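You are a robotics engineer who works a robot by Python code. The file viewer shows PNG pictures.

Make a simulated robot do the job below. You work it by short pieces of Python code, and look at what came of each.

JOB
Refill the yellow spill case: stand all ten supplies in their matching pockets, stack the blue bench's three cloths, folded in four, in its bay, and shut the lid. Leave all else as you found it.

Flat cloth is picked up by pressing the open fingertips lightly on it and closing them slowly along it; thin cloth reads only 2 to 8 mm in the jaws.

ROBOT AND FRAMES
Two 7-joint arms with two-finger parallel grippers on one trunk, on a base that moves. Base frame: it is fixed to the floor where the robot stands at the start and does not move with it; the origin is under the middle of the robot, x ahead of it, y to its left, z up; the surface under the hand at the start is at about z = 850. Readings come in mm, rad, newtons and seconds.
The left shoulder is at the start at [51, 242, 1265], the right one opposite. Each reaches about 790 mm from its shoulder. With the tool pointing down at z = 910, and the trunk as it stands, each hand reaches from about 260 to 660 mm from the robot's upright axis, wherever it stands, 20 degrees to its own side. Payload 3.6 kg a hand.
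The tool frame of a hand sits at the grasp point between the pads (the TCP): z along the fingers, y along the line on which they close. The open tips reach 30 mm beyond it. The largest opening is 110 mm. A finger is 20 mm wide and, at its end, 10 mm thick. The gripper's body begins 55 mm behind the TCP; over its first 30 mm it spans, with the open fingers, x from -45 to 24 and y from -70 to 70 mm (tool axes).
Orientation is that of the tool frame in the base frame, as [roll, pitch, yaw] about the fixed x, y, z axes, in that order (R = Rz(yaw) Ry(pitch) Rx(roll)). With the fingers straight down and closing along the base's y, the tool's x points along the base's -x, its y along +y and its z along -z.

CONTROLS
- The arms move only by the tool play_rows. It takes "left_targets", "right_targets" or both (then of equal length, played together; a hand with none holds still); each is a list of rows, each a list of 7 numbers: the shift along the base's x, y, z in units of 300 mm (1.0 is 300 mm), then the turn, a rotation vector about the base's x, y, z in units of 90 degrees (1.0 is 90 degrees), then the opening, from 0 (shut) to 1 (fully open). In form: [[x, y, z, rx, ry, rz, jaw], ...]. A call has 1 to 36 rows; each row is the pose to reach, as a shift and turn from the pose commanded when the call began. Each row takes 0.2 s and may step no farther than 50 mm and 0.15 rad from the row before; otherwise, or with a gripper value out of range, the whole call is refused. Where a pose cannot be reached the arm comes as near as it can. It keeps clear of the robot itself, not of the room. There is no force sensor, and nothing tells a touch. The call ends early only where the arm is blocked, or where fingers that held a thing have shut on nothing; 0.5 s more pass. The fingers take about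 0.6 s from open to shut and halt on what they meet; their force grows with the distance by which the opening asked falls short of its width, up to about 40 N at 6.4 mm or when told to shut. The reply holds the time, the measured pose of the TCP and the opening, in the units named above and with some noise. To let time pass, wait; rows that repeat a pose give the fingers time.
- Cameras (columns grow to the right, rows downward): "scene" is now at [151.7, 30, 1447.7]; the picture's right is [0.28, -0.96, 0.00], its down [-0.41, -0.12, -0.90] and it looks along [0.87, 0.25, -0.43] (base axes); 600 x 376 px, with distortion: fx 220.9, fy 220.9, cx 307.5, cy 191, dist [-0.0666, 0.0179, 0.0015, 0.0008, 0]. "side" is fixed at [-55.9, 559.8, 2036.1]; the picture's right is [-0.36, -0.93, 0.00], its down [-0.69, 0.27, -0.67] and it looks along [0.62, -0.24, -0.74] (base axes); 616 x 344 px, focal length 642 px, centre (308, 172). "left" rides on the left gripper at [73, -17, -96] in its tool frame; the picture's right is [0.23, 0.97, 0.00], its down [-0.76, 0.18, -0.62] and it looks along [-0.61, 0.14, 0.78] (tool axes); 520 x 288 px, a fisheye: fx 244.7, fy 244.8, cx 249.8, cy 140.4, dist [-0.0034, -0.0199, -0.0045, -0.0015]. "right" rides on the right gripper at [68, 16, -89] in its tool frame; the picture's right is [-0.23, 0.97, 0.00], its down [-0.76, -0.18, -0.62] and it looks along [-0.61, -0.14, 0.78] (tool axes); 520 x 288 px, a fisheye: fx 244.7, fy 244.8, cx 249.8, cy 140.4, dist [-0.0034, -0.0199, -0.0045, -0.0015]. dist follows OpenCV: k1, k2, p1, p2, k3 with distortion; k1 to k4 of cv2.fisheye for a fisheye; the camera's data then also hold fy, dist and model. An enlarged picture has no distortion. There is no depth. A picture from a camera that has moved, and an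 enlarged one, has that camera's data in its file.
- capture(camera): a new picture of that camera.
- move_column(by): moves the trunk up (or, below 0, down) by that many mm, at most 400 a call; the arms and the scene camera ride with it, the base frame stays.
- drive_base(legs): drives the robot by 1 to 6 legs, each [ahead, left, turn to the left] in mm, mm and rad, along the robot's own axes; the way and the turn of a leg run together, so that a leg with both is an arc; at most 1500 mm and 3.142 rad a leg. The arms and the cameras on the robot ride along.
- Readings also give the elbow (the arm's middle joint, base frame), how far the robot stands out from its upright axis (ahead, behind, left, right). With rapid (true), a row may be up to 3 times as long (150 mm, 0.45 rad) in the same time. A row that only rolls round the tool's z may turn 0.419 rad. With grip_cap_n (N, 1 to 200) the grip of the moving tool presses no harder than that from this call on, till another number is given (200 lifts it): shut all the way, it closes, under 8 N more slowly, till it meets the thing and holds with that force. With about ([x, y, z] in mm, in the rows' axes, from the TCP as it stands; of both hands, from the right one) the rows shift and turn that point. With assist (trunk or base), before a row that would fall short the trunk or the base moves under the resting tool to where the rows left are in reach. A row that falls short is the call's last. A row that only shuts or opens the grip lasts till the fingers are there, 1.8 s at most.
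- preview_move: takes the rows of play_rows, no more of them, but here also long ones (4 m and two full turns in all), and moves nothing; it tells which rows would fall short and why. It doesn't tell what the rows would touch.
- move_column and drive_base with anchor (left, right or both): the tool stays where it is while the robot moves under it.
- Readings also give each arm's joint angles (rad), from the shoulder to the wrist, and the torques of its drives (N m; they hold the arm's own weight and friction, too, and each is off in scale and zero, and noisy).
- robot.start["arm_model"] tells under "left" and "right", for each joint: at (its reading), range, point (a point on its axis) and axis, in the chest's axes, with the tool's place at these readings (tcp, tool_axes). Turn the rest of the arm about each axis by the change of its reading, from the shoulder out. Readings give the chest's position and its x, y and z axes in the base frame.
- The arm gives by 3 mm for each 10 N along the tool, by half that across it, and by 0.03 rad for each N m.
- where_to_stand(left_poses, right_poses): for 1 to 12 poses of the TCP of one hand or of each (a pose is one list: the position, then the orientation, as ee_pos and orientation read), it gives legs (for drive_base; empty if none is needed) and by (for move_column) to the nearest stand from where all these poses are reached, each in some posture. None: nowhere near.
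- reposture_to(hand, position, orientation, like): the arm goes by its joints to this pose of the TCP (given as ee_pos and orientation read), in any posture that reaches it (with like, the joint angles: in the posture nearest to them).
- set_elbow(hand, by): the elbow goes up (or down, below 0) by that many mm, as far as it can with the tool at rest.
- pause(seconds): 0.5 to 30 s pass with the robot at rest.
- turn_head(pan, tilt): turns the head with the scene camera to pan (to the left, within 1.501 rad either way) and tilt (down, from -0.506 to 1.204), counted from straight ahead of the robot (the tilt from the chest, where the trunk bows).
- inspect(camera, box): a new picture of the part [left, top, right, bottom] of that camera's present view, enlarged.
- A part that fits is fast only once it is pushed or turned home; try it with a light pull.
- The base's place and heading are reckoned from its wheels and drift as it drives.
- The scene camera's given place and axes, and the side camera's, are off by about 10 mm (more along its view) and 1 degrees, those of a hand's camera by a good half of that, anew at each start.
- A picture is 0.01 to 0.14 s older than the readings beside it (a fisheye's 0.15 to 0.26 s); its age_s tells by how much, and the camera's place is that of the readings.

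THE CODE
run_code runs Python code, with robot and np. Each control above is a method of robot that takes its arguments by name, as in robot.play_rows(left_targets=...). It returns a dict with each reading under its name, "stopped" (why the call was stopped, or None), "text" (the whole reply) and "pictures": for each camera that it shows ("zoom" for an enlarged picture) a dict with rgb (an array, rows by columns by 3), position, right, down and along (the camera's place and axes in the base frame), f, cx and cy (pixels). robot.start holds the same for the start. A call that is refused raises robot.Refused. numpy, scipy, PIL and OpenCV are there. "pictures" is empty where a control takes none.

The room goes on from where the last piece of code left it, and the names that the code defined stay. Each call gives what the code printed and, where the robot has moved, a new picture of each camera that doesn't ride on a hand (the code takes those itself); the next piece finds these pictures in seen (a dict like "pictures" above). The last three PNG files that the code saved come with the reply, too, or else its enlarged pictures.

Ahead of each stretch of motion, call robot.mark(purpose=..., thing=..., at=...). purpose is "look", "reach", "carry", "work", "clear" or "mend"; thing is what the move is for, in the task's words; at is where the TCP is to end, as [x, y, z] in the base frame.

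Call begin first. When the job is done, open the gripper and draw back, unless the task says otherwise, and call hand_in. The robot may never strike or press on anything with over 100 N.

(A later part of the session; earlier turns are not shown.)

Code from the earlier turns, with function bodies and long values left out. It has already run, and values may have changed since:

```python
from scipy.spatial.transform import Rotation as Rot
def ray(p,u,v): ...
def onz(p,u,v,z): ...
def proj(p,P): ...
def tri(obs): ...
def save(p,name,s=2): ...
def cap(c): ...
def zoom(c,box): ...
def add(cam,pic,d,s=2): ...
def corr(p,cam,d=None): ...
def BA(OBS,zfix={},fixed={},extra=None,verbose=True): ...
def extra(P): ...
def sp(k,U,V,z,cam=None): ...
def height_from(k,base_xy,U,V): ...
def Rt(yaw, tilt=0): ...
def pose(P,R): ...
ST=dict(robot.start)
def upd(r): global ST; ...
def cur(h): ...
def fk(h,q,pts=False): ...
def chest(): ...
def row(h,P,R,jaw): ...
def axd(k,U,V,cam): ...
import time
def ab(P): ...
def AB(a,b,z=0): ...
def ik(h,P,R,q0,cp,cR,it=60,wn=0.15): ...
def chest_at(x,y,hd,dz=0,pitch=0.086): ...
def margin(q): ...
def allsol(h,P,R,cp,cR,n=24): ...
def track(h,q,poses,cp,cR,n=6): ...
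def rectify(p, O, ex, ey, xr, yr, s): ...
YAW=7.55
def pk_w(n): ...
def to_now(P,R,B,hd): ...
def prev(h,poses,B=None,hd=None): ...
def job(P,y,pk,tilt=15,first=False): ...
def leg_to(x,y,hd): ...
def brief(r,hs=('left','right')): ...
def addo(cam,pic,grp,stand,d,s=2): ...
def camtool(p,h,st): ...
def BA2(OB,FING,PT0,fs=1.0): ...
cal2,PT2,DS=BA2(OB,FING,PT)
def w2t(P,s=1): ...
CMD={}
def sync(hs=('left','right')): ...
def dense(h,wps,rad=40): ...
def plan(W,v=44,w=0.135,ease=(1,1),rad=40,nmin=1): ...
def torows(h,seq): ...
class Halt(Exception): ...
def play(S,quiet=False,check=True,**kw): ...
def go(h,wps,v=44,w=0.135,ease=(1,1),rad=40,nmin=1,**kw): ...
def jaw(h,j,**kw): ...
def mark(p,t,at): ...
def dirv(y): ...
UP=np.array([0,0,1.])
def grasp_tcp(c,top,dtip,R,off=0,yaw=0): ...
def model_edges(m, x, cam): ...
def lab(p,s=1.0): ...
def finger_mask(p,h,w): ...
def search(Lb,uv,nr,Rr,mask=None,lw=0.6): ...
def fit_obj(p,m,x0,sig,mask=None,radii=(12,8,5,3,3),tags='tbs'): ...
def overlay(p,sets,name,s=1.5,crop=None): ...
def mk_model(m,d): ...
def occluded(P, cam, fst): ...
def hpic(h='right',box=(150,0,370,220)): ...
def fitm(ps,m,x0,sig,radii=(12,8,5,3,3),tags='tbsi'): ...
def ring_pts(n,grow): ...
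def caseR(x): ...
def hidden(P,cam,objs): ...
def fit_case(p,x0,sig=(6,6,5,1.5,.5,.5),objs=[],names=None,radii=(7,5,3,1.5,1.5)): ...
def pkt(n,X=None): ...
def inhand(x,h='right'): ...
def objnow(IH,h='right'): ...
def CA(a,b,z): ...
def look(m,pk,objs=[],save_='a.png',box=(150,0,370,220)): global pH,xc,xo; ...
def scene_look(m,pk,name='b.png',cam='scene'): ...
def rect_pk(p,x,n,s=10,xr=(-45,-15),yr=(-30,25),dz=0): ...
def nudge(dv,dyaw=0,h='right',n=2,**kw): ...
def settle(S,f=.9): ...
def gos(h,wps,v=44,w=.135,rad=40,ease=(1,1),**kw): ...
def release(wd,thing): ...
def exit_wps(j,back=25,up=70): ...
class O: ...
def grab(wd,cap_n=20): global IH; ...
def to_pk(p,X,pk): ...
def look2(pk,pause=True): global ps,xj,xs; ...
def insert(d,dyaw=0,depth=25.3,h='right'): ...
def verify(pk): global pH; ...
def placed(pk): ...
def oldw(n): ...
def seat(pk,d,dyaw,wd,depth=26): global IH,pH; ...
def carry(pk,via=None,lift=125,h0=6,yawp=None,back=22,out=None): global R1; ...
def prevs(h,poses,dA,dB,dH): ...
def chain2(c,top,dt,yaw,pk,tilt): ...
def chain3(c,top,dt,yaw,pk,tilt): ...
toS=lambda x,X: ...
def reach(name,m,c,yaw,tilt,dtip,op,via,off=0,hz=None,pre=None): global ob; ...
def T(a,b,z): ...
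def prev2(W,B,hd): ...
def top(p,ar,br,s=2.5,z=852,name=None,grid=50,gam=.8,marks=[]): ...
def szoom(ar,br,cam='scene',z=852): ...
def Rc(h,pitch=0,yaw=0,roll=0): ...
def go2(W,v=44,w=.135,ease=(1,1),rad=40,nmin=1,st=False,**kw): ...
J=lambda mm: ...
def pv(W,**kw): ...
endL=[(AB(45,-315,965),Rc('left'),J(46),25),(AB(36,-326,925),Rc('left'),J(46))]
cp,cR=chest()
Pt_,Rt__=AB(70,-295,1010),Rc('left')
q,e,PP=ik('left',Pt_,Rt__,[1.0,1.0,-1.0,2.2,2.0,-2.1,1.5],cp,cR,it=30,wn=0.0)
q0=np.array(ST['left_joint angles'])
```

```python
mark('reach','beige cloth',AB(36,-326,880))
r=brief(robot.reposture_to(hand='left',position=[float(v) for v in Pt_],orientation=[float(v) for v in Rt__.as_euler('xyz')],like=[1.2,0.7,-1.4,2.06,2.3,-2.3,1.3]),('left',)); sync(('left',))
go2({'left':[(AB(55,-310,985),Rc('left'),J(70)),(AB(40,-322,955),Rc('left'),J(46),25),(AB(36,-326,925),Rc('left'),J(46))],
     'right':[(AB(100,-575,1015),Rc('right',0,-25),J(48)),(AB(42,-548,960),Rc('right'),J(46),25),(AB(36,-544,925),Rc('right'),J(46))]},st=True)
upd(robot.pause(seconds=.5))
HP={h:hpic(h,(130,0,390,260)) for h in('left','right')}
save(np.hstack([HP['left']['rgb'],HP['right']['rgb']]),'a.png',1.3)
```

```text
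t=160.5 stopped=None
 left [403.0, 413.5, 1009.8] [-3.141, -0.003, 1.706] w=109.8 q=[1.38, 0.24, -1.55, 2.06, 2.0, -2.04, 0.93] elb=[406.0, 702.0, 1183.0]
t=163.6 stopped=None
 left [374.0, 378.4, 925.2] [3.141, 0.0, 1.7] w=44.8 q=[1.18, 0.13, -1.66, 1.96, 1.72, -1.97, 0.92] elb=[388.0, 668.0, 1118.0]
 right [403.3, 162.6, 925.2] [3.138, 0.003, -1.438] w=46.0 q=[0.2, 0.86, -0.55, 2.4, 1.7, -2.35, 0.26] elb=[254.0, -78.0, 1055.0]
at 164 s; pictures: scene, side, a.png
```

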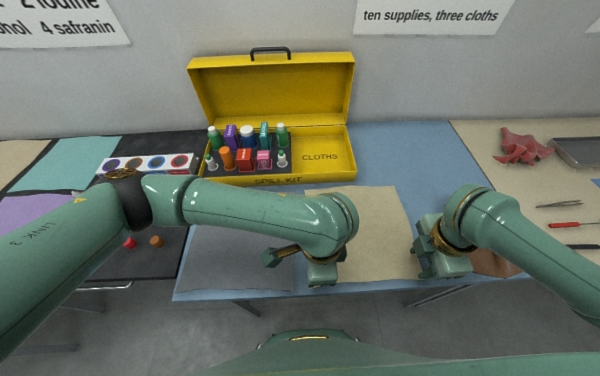

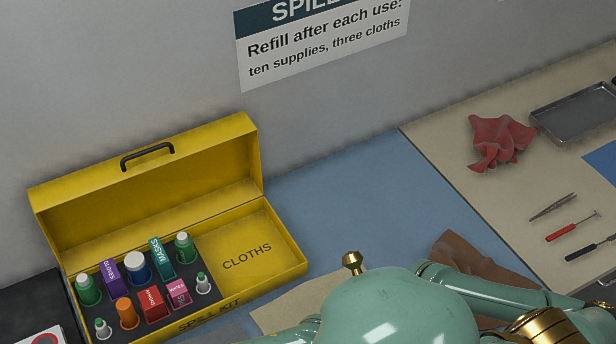

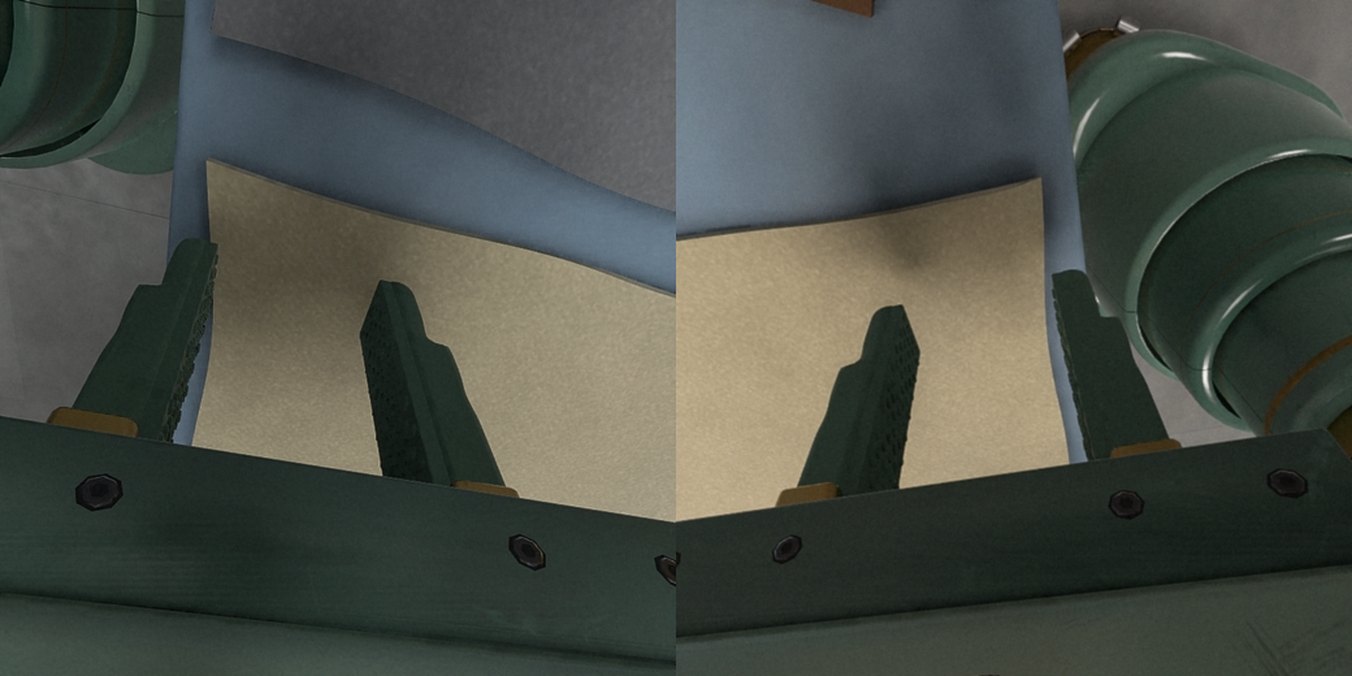

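```python
def hab(h,u,v,z,s=1.3): return ab(onz(HP[h],u/s,v/s,z))
for z in (846,852,858):
    a1,a2=hab('left',206,160,z),hab('left',213,35,z); b1,b2=hab('right',366,179,z),hab('right',198,12,z)
    print(z,'L',a1,np.linalg.norm(a1-a2).round(1),'edge',hab('left',205,380,z),'table',hab('left',172,200,z-3),'| R',b1,np.linalg.norm(b1-b2).round(1),'edge',hab('right',374,340,z),'table',hab('right',402,200,z-3))
print(np.linalg.norm(PT2['beNL']-PT2['grNR']), np.linalg.norm(sp('side_brown',335,627,853)[:2]-PT2['beNR'][:2]), np.linalg.norm(sp('scene_brown',134,693,853)[:2]-PT2['beNR'][:2]))
print(ST['left_joint torques'],ST['right_joint torques'])
```

```text
846 L [   2.6 -309.6] 35.4 edge [  12.9 -405.5] table [  -8.1 -327. ] | R [  10.2 -566.9] 72.8 edge [  16.9 -496.6] table [  -2.  -555.4]
852 L [   3.3 -307.8] 34.2 edge [  13.3 -400.4] table [  -7.1 -324.6] | R [  10.5 -568.8] 70.4 edge [  16.9 -500.8] table [  -1.3 -557.6]
858 L [   4. -306.] 33.0 edge [  13.6 -395.3] table [  -6.  -322.3] | R [  10.8 -570.6] 68.0 edge [  17. -505.] table [  -0.6 -559.8]
34.502159269533145 67.91252897682453 68.31052076674288
[8.67, -2.98, 4.78, 2.51, 0.22, 0.02, -0.12] [6.03, 5.47, 3.84, 4.96, -0.08, 0.1, -0.05]
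at 164 s; pictures: none, as the robot has not moved
```

```python
def fz(h):
    # rough vertical force from the change of joint torques
    cp,cR=chest(); T_,R_,PP,A=fk(h,ST[h+'_joint angles'],True); Jz=(cR@np.cross(A,T_-PP).T)[2]/1000
    return Jz,np.array(ST[h+'_joint torques'])
def touch(hs,want=1.3,step=2.2,maxn=5):
    for k in range(maxn):
        d={h:cur(h)[0][2]-CMD[h][0][2] for h in hs}
        print({h:(round(CMD[h][0][2],1),round(d[h],1),np.round(ST[h+'_joint torques'][:4],1).tolist()) for h in hs})
        todo=[h for h in hs if d[h]<want]
        if not todo: return
        play({h:[(CMD[h][0]-UP*(step if d[h]<.7 else 1.4),CMD[h][1],CMD[h][2])] for h in todo},quiet=True,check=False)
    print('end',{h:round(cur(h)[0][2]-CMD[h][0][2],1) for h in hs})
PL,PR=AB(34,-332,882),AB(40.5,-546,886)
go2({'left':[(PL+UP*14,Rc('left'),J(47),5),(PL,Rc('left'),J(47))],'right':[(PR+UP*14,Rc('right'),J(47),5),(PR,Rc('right'),J(47))]},v=16,quiet=True)
touch(['left','right'])
def both(name='a.png',box=(150,20,370,240),s=1.2):
    global HP
    HP={h:hpic(h,box) for h in('left','right')}; save(np.hstack([HP['left']['rgb'],HP['right']['rgb']]),name,s)
both()
```

```text
{'left': (np.float64(882.0), np.float64(3.7), [6.8, -3.2, 2.7, 1.5]), 'right': (np.float64(886.0), np.float64(-0.1), [4.6, 4.3, 4.2, 4.9])}
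{'left': (np.float64(882.0), np.float64(3.8), [6.7, -3.1, 2.9, 1.3]), 'right': (np.float64(883.8), np.float64(1.1), [4.3, 4.6, 3.1, 4.8])}
{'left': (np.float64(882.0), np.float64(3.8), [6.2, -2.9, 2.9, 1.3]), 'right': (np.float64(882.4), np.float64(1.9), [4.3, 4.5, 2.3, 3.8])}
at 167 s; pictures: scene, side, a.png
```

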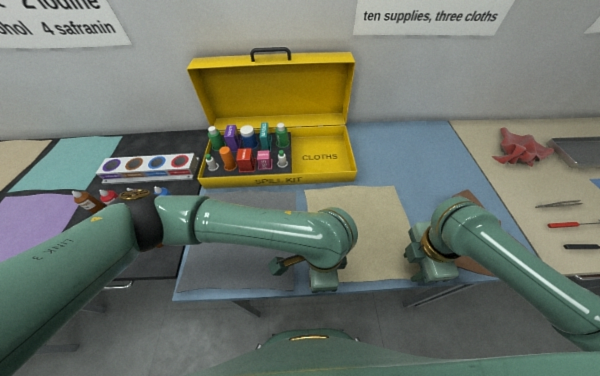

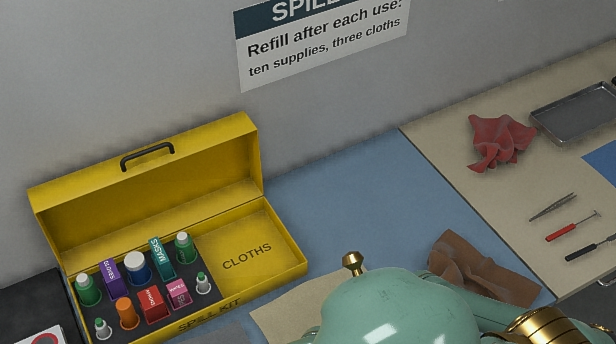

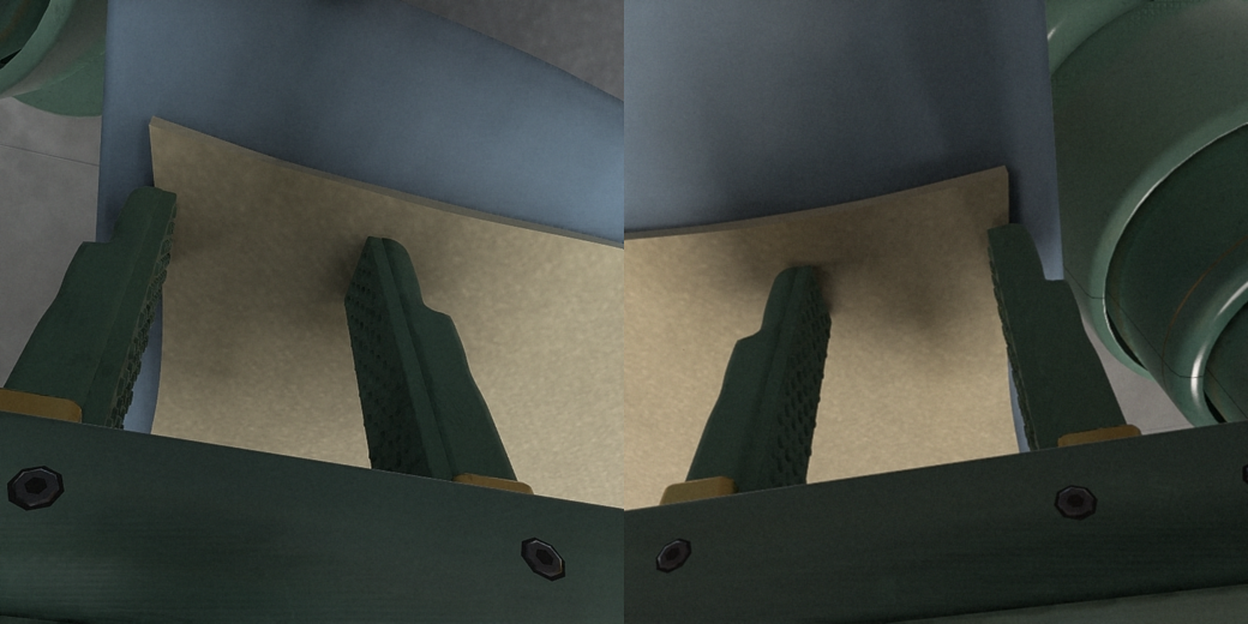

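```python
def pinch(hs,dz={},n=7):
    S={h:[(CMD[h][0]+UP*dz.get(h,0),CMD[h][1],CMD[h][2]*(1-(k+1)/n)) for k in range(n)] for h in hs}
    for h in hs: S[h].append(S[h][-1])
    return play(S,check=False,grip_cap_n=200)
mark('reach','beige cloth',PR)
pinch(['left','right'],{'left':1.5}); both()
```

```text
t=174.1 stopped=None
 left [372.7, 372.5, 886.1] [3.137, 0.009, 1.704] w=6.5 q=[1.06, 0.13, -1.67, 1.87, 1.57, -1.92, 0.83] elb=[370.0, 663.0, 1088.0]
 right [406.9, 161.6, 884.6] [3.138, -0.002, -1.442] w=6.5 q=[0.09, 0.77, -0.51, 2.29, 1.49, -2.26, 0.08] elb=[228.0, -62.0, 1032.0]
at 174 s; pictures: scene, side, a.png
```

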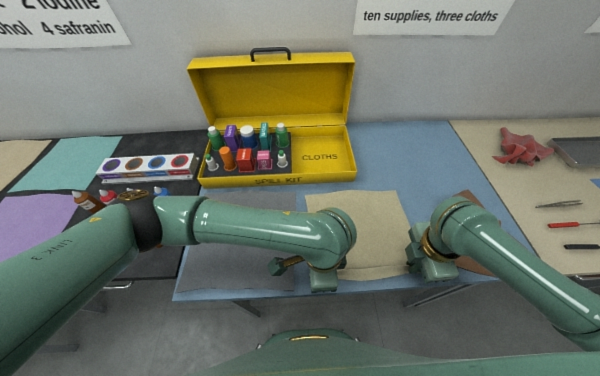

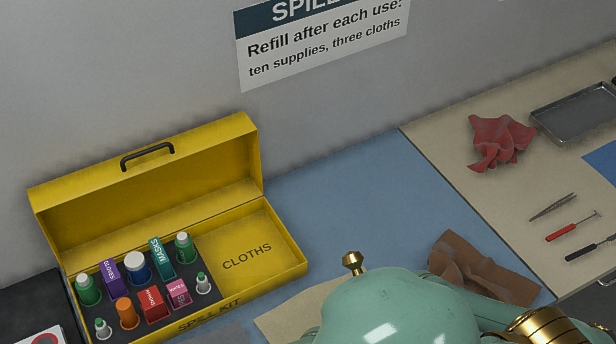

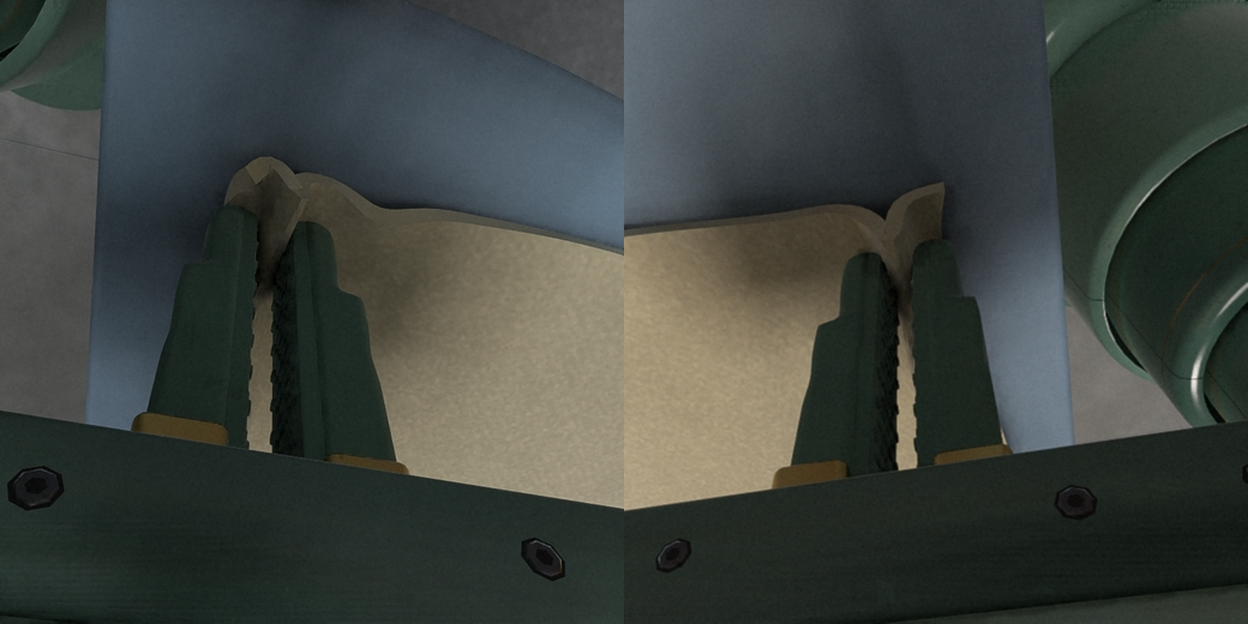

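```python
pb=szoom((-20,330),(-270,-620)); top(pb,(-20,320),(-620,-270),2,name='a.png')
pb=szoom((200,330),(-270,-620),'side'); top(pb,(170,320),(-620,-270),2,name='b.png',z=853)
```

```text
at 174 s; pictures: a.png, b.png
```

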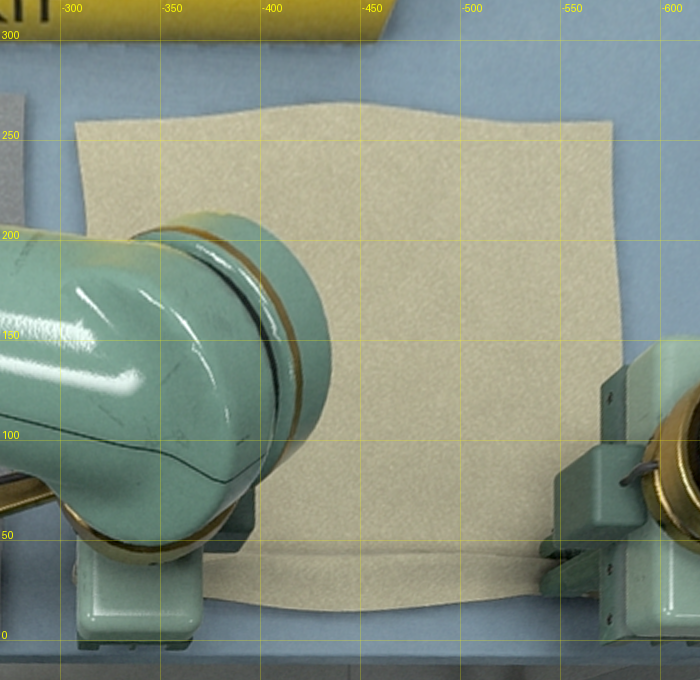

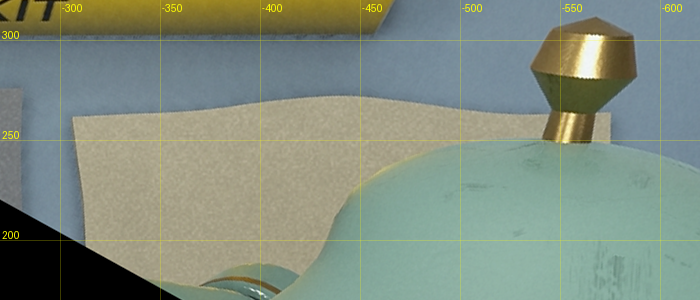

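```python
def tipof(h,c=None):
    P,R=(CMD[h][0],CMD[h][1]) if c is None else c; return P+R.apply([0,0,30])
def attip(tip,R): return tip-R.apply([0,0,30])
def arc(h,end,peak,Rend,n=12,j=0,z0=None):
    t0=tipof(h); R0=CMD[h][1]; rv=(Rend*R0.inv()).as_rotvec(); W=[]
    for k in range(1,n+1):
        th=np.pi*k/n; f=(1-np.cos(th))/2; f=.75*f+.25*k/n
        tip=t0+(end-t0)*f+UP*peak*np.sin(th); R=Rot.from_rotvec(rv*f)*R0; W.append((attip(tip,R),R,j,12))
    return W
mark('work','beige cloth',AB(210,-546,905))
go2({'left':arc('left',AB(197,-333,856+24),72,Rc('left',-20)),'right':arc('right',AB(203.5,-546,855+24),72,Rc('right',-20))},v=24,st=True)
upd(robot.pause(seconds=.5)); both(box=(100,0,420,260))
pb=szoom((60,330),(-270,-620)); top(pb,(60,320),(-620,-270),2,name='b.png')
```

```text
t=177.8 stopped=None
 left [544.6, 394.2, 908.2] [-2.794, 0.002, 1.7] w=4.2 q=[1.19, -0.09, -1.37, 0.89, 2.03, -2.04, 0.08] elb=[399.0, 598.0, 1132.0]
 right [579.6, 184.2, 908.3] [2.791, 0.002, -1.438] w=3.8 q=[0.92, 0.56, -0.92, 1.36, 2.09, -2.45, -0.01] elb=[410.0, 23.0, 1092.0]
at 178 s; pictures: scene, side, a.png, b.png
```

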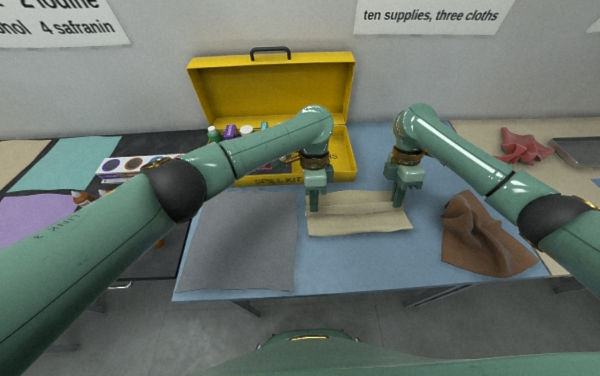

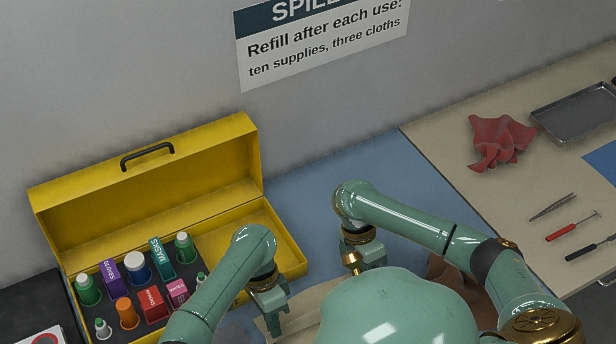

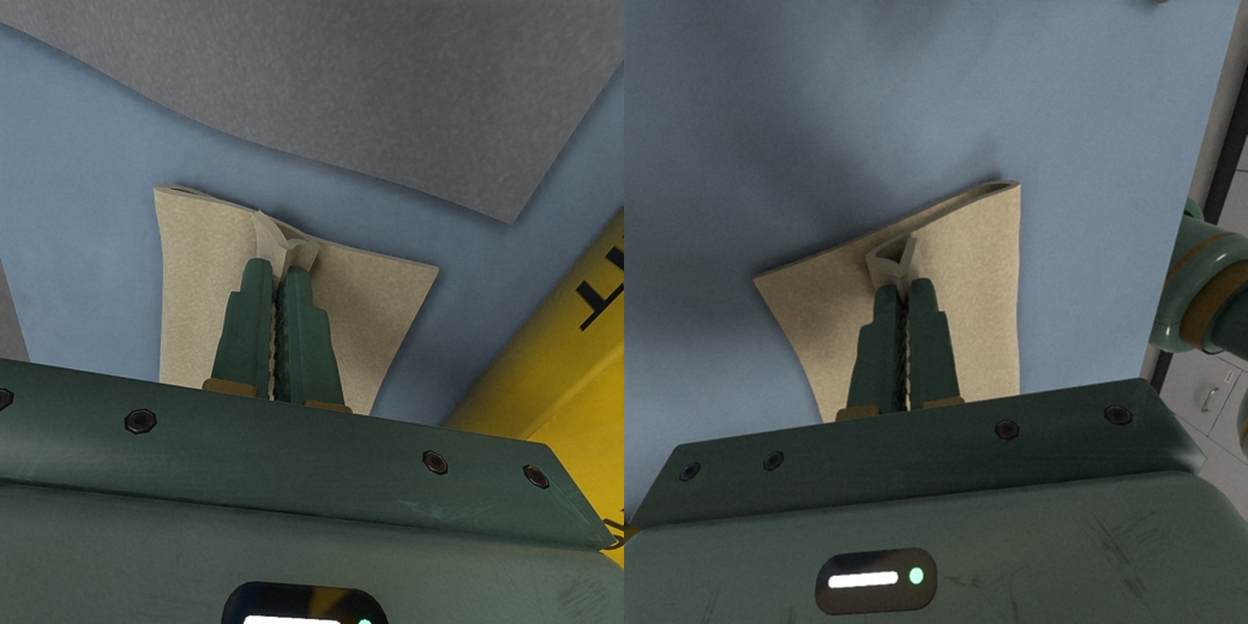

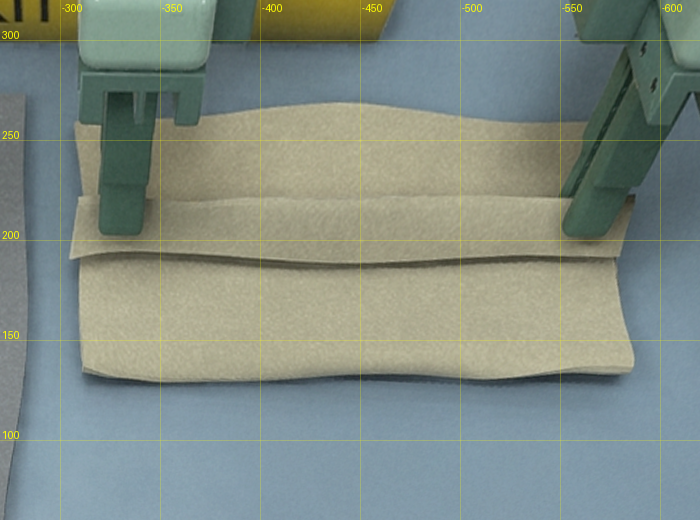

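```python
W={}
for h,a,b,z in(('left',232,-333,856+14),('right',238,-546,855+14)):
    t0=tipof(h); e=AB(a,b,z); R=Rc(h,-12)
    W[h]=[(attip((t0+e)/2+UP*9,Rc(h,-16)),Rc(h,-16),0,15),(attip(e,R),R,0)]
mark('work','beige cloth',W['right'][-1][0])
go2(W,v=16,st=True); both(box=(150,20,370,240))
pb=szoom((100,330),(-270,-620)); top(pb,(100,320),(-620,-270),2,name='b.png')
```

```text
t=179.5 stopped=None
 left [574.9, 398.6, 900.2] [-2.927, 0.004, 1.7] w=4.2 q=[1.2, -0.11, -1.36, 0.84, 1.86, -1.92, -0.02] elb=[400.0, 592.0, 1135.0]
 right [609.7, 188.4, 899.4] [2.923, 0.002, -1.438] w=3.8 q=[0.87, 0.5, -0.79, 1.32, 1.83, -2.36, -0.16] elb=[406.0, 38.0, 1077.0]
at 180 s; pictures: scene, side, a.png, b.png
```

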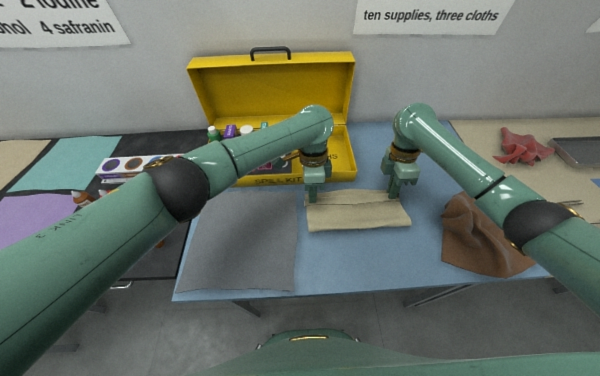

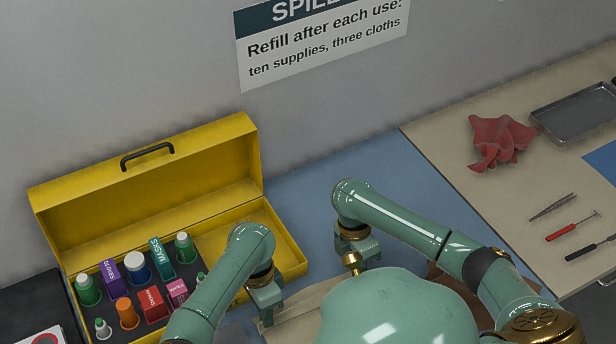

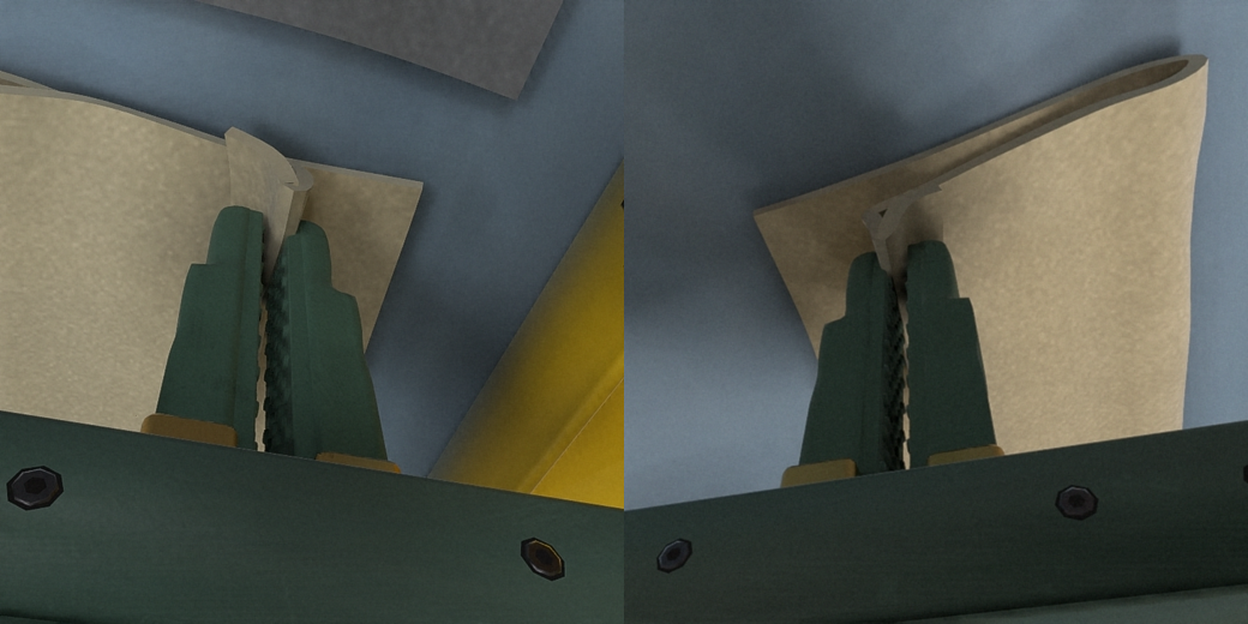

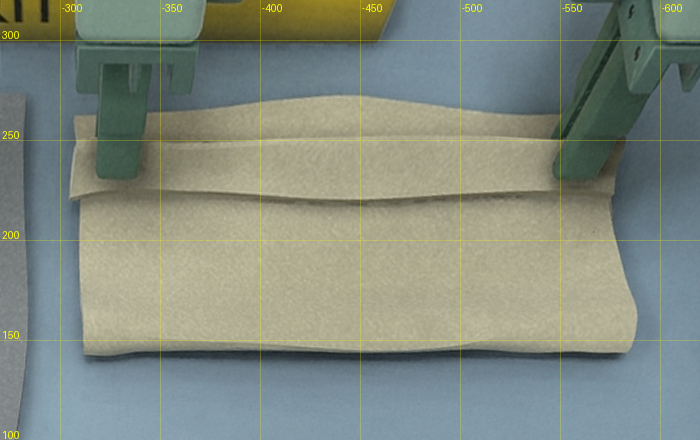

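```python
def tips(h,L,j=0,rad=15):
    return [(attip(AB(a,b,z),R),R,j,rad) for a,b,z,R in L]
OF={'left':(0,-333,856),'right':(6,-546,855)}
mark('mend','beige cloth',AB(215,-546,900))
go2({h:tips(h,[(a+o[0],o[1],o[2]+z,Rc(h,p)) for a,z,p in[(205,48,-12),(160,78,-12),(108,88,-12)]]) for h,o in OF.items()},v=28,quiet=True)
go2({h:tips(h,[(a+o[0],o[1],o[2]+z,Rc(h,p)) for a,z,p in[(150,74,-16),(185,48,-20),(203,18,-22)]]) for h,o in OF.items()},v=24,st=True)
both(box=(150,20,370,240))
pb=szoom((100,330),(-270,-620)); top(pb,(100,320),(-620,-270),2,name='b.png')
```

```text
t=184.3 stopped=None
 left [551.0, 395.2, 902.0] [-2.76, 0.004, 1.7] w=4.2 q=[1.2, -0.14, -1.38, 0.75, 2.05, -2.03, -0.0] elb=[399.0, 582.0, 1137.0]
 right [584.5, 185.1, 901.2] [2.758, 0.003, -1.438] w=3.8 q=[0.95, 0.54, -0.96, 1.28, 2.09, -2.42, -0.06] elb=[416.0, 31.0, 1096.0]
at 184 s; pictures: scene, side, a.png, b.png
```

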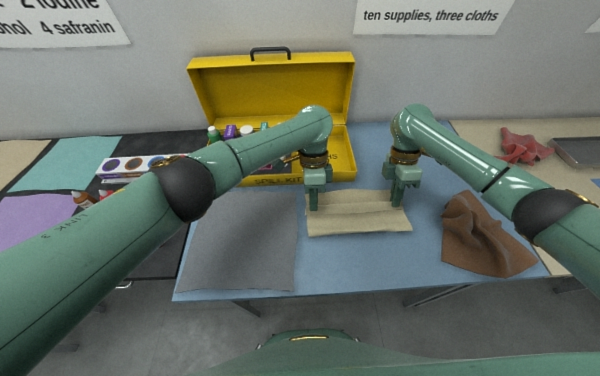

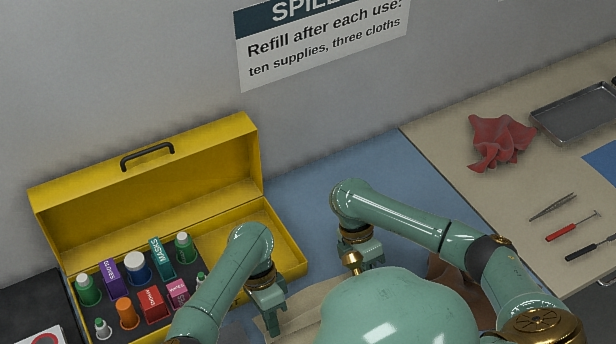

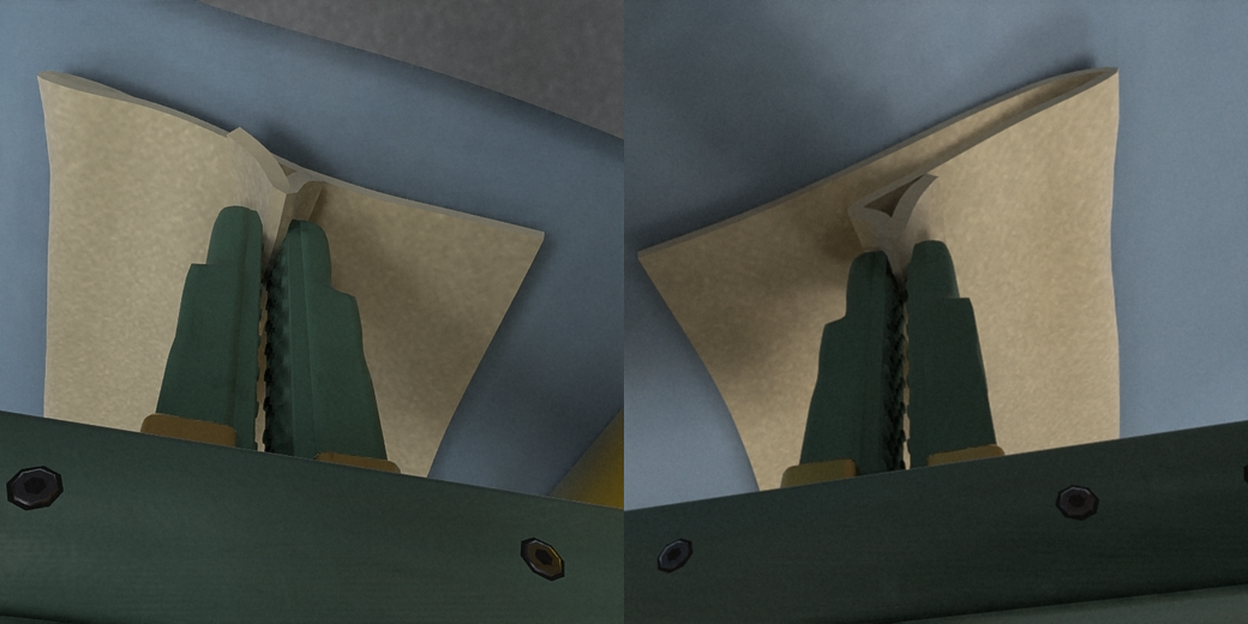

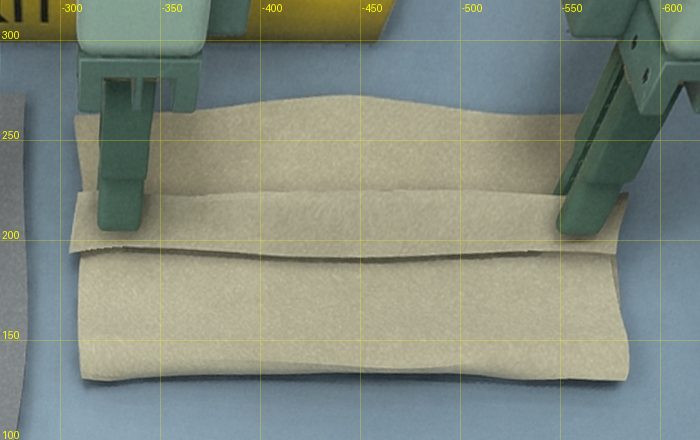

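```python
mark('clear','beige cloth',AB(190,-546,990))
S={h:[(attip(AB(a+o[0],o[1],o[2]+z),Rc(h,p)),Rc(h,p),J(w)) for a,z,p,w in[(207,18,-21,16),(215,19,-19,34),(226,22,-16,46),(234,36,-12,50),(232,65,-8,50),(215,95,-3,50)]] for h,o in OF.items()}
play(S); upd(robot.pause(seconds=.5))
both(box=(100,0,420,260))
pb=szoom((100,330),(-270,-620)); top(pb,(100,320),(-620,-270),2,name='b.png')
```

```text
t=186.7 stopped=None
 left [552.6, 395.0, 981.4] [-3.089, 0.007, 1.702] w=50.2 q=[1.33, 0.05, -1.43, 1.34, 1.93, -1.98, 0.34] elb=[413.0, 646.0, 1169.0]
 right [587.2, 184.9, 980.2] [3.086, 0.002, -1.44] w=49.8 q=[0.95, 0.71, -0.88, 1.73, 1.99, -2.34, 0.08] elb=[401.0, -20.0, 1116.0]
at 187 s; pictures: scene, side, a.png, b.png
```

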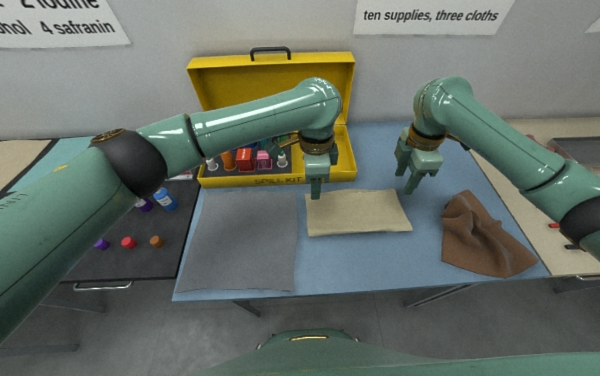

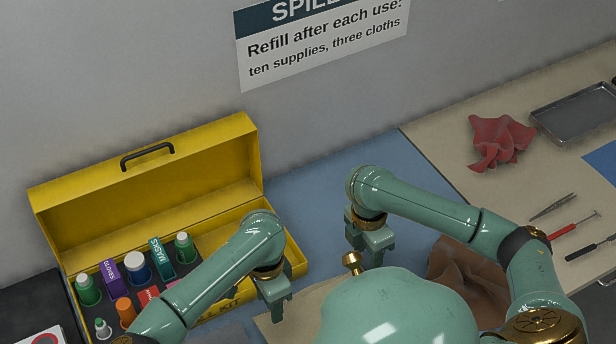

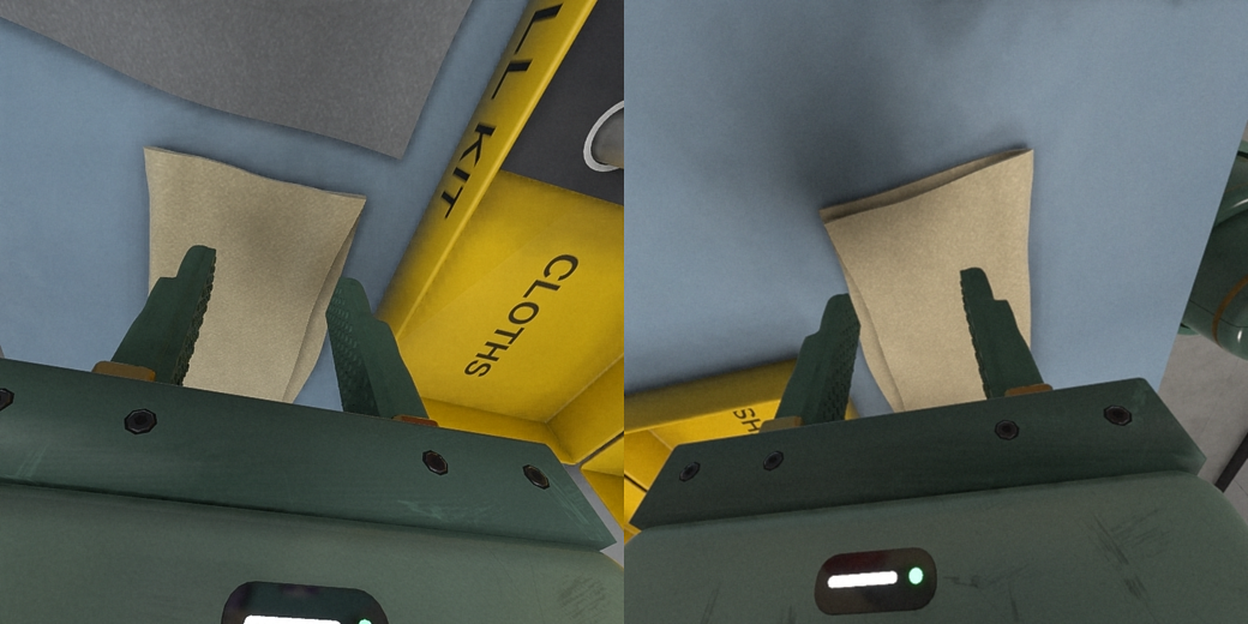

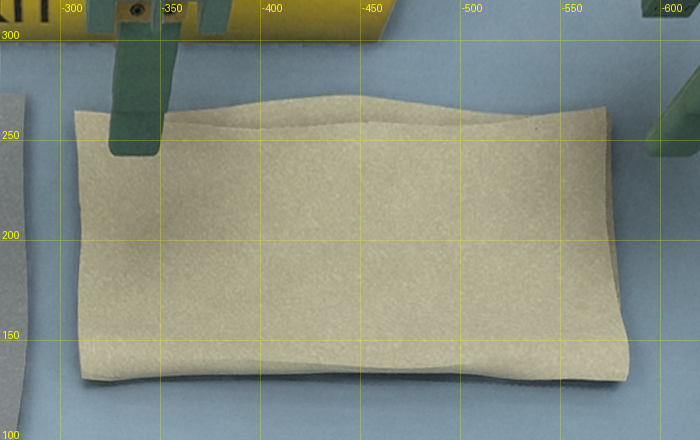

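```python
for h,uvs in(('left',[(146,147),(367,197)]),('right',[(1033-624,149),(820-624,210)])): print(h,[hab(h,u,v,856,1.2) for u,v in uvs])
def Rb(yaw=0,roll=0,pitch=0):
    # closing along the bench, camera toward the robot; roll>0: fingers point to the left
    return Rot.from_euler('z',YAW+yaw,degrees=True)*Rot.from_euler('x',roll,degrees=True)*Rt(0,pitch)
mark('reach','beige cloth',AB(200,-340,888))
go2({'left':[(AB(170,-200,1010),Rc('left'),J(48)),(AB(90,-60,1010),Rc('left'),J(47)),(AB(70,-30,1000),Rc('left'),J(47))],
     'right':[(AB(208,-490,985),Rb(55),J(52)),(AB(202,-355,965),Rb(5),J(54),25),(AB(201,-339,928),Rb(),J(54))]},st=True)
def one(h='right',name='a.png',box=(130,0,390,260),s=1.4):
    HP[h]=hpic(h,box); save(HP[h],name,s)
upd(robot.pause(seconds=.5)); one()
top(HP['right'],(100,290),(-440,-270),3,z=857,name='b.png',grid=20)
```

```text
left [array([ 127.7, -316.8]), array([ 262.5, -311.5])]
right [array([ 132.1, -575.8]), array([ 269.4, -571.9])]
t=191.1 stopped=None
 left [368.7, 676.8, 1000.1] [-3.142, 0.0, 1.7] w=47.1 q=[1.18, 1.21, -1.36, 2.41, 1.88, -1.86, 0.22] elb=[205.0, 915.0, 1208.0]
 right [537.9, 387.4, 928.3] [-3.14, 0.003, -3.009] w=52.8 q=[1.08, 0.28, -1.29, 1.6, 1.71, -2.06, 1.89] elb=[444.0, 114.0, 1105.0]
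at 192 s; pictures: scene, side, a.png, b.png
```

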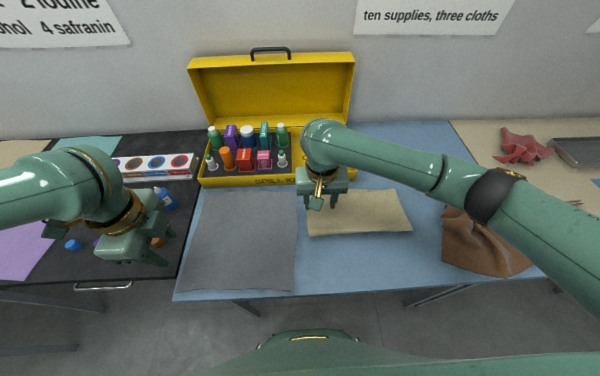

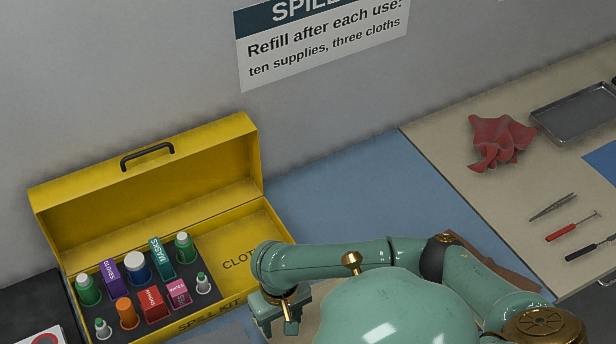

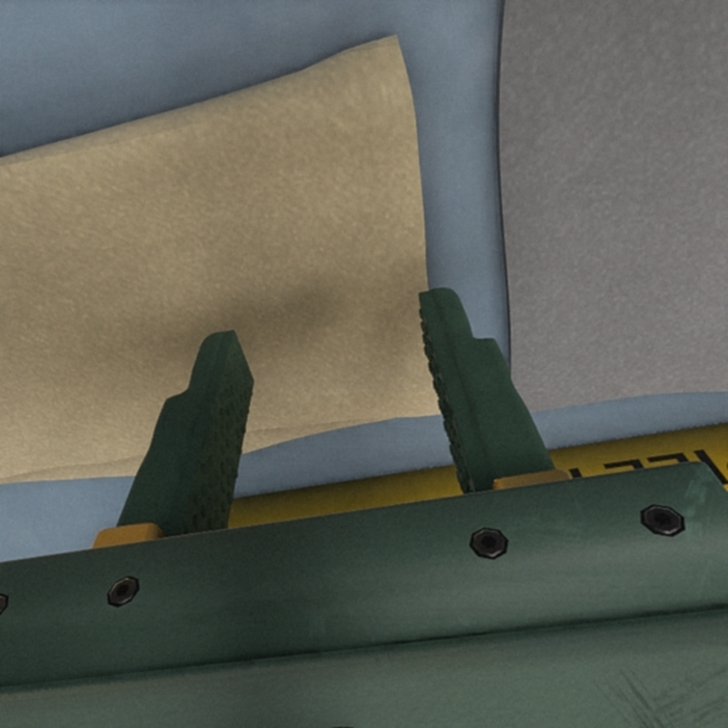

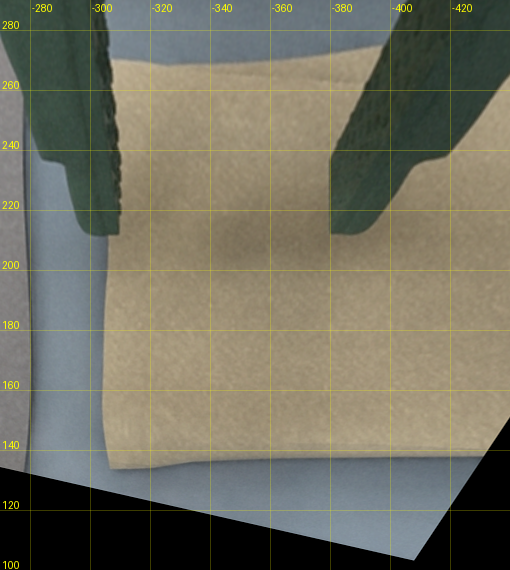

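```python
Pp=AB(203,-338,887.5)
go('right',[(Pp+UP*14,Rb(),J(54),5),(Pp,Rb(),J(54))],v=16,quiet=True)
touch(['right'],want=2.0)
pinch(['right'],n=8); one(box=(150,0,370,220))
pb=szoom((100,330),(-270,-620)); top(pb,(100,320),(-620,-270),2,name='b.png')
```

```text
{'right': (np.float64(887.5), np.float64(2.8), [11.3, -1.3, 4.1, 3.5])}
t=200.4 stopped=None
 right [540.2, 389.6, 890.3] [3.138, 0.002, -3.011] w=8.7 q=[1.01, 0.26, -1.29, 1.51, 1.59, -1.96, 1.78] elb=[433.0, 120.0, 1086.0]
at 200 s; pictures: scene, side, a.png, b.png
```

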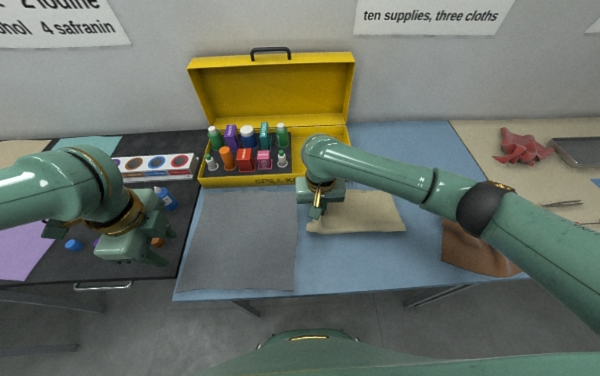

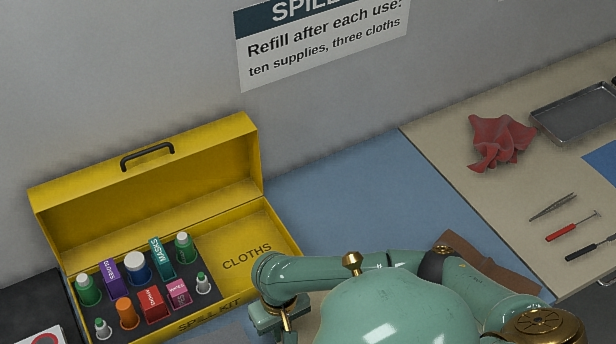

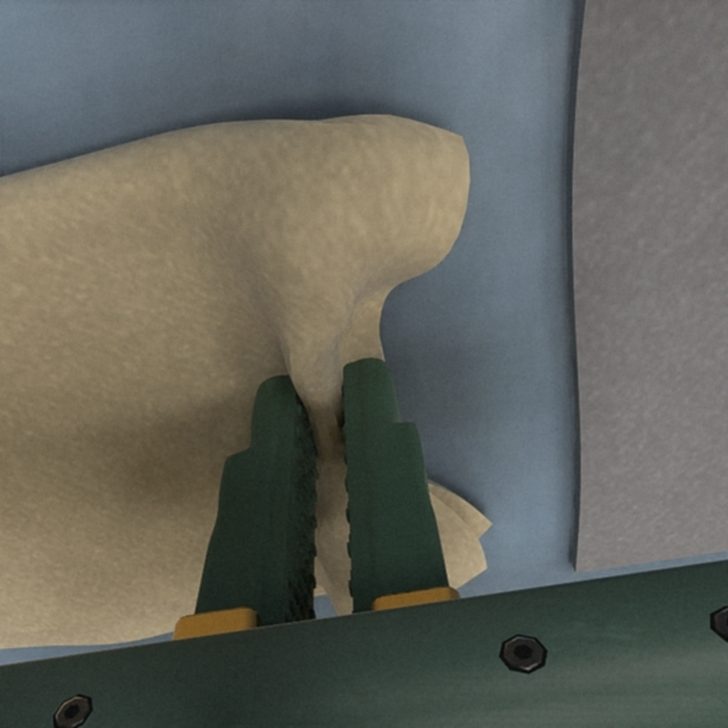

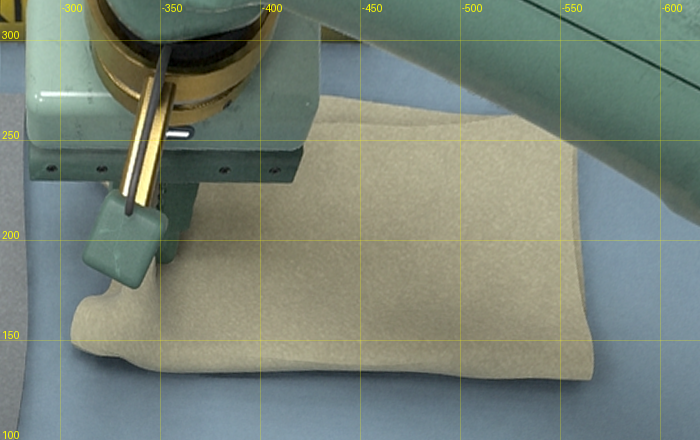

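```python
mark('work','beige cloth',AB(203,-505,908))
A2=arc('right',AB(203,-494,860+22),72,Rb(0,25))
go('right',A2[:6],v=24,ease=(1,1)); one(box=(110,0,410,260))
pb=szoom((100,330),(-270,-620)); save(pb,'b.png',1.3)
```

```text
t=202.2 stopped=None
 right [551.5, 305.4, 972.2] [2.928, 0.002, -3.007] w=8.4 q=[1.02, 0.61, -1.08, 1.82, 1.82, -1.93, 1.66] elb=[420.0, 14.0, 1115.0]
at 202 s; pictures: scene, side, a.png, b.png
```

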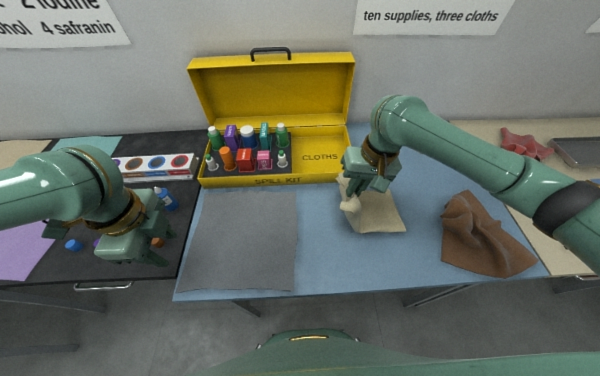

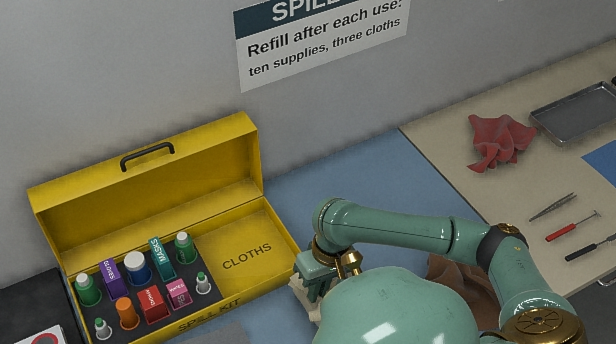

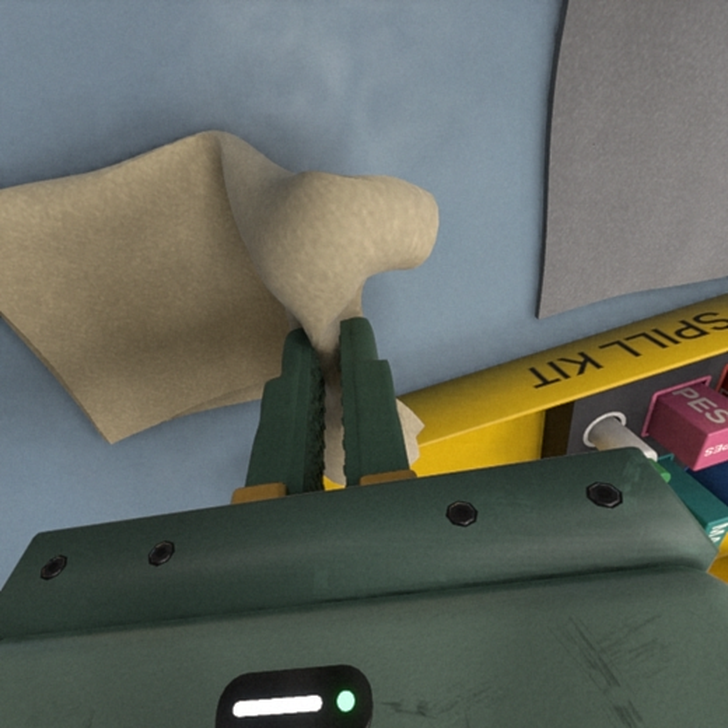

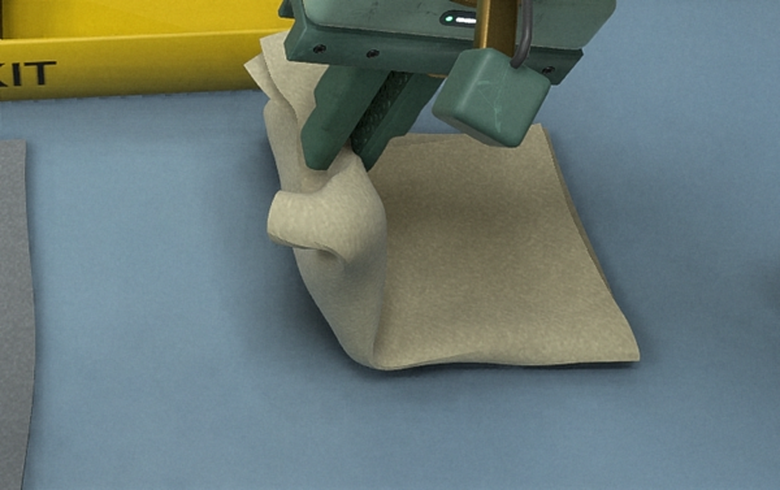

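```python
W=[]
for k,(P,R,j,r_) in enumerate(A2[6:]):
    tip=tipof('right',(P,R)); R2=Rb(0,12.5+(35-12.5)*(k+1)/6); W.append((attip(tip,R2),R2,0,12))
go2({'right':W},v=24,st=True); one(box=(110,0,410,260))
pb=szoom((100,330),(-380,-620)); top(pb,(100,320),(-620,-380),2.5,name='b.png')
```

```text
t=204.3 stopped=None
 right [563.2, 216.9, 906.9] [2.531, 0.003, -3.009] w=8.0 q=[0.61, 0.8, -0.73, 1.65, 1.91, -1.52, 0.9] elb=[337.0, -52.0, 1078.0]
at 204 s; pictures: scene, side, a.png, b.png
```

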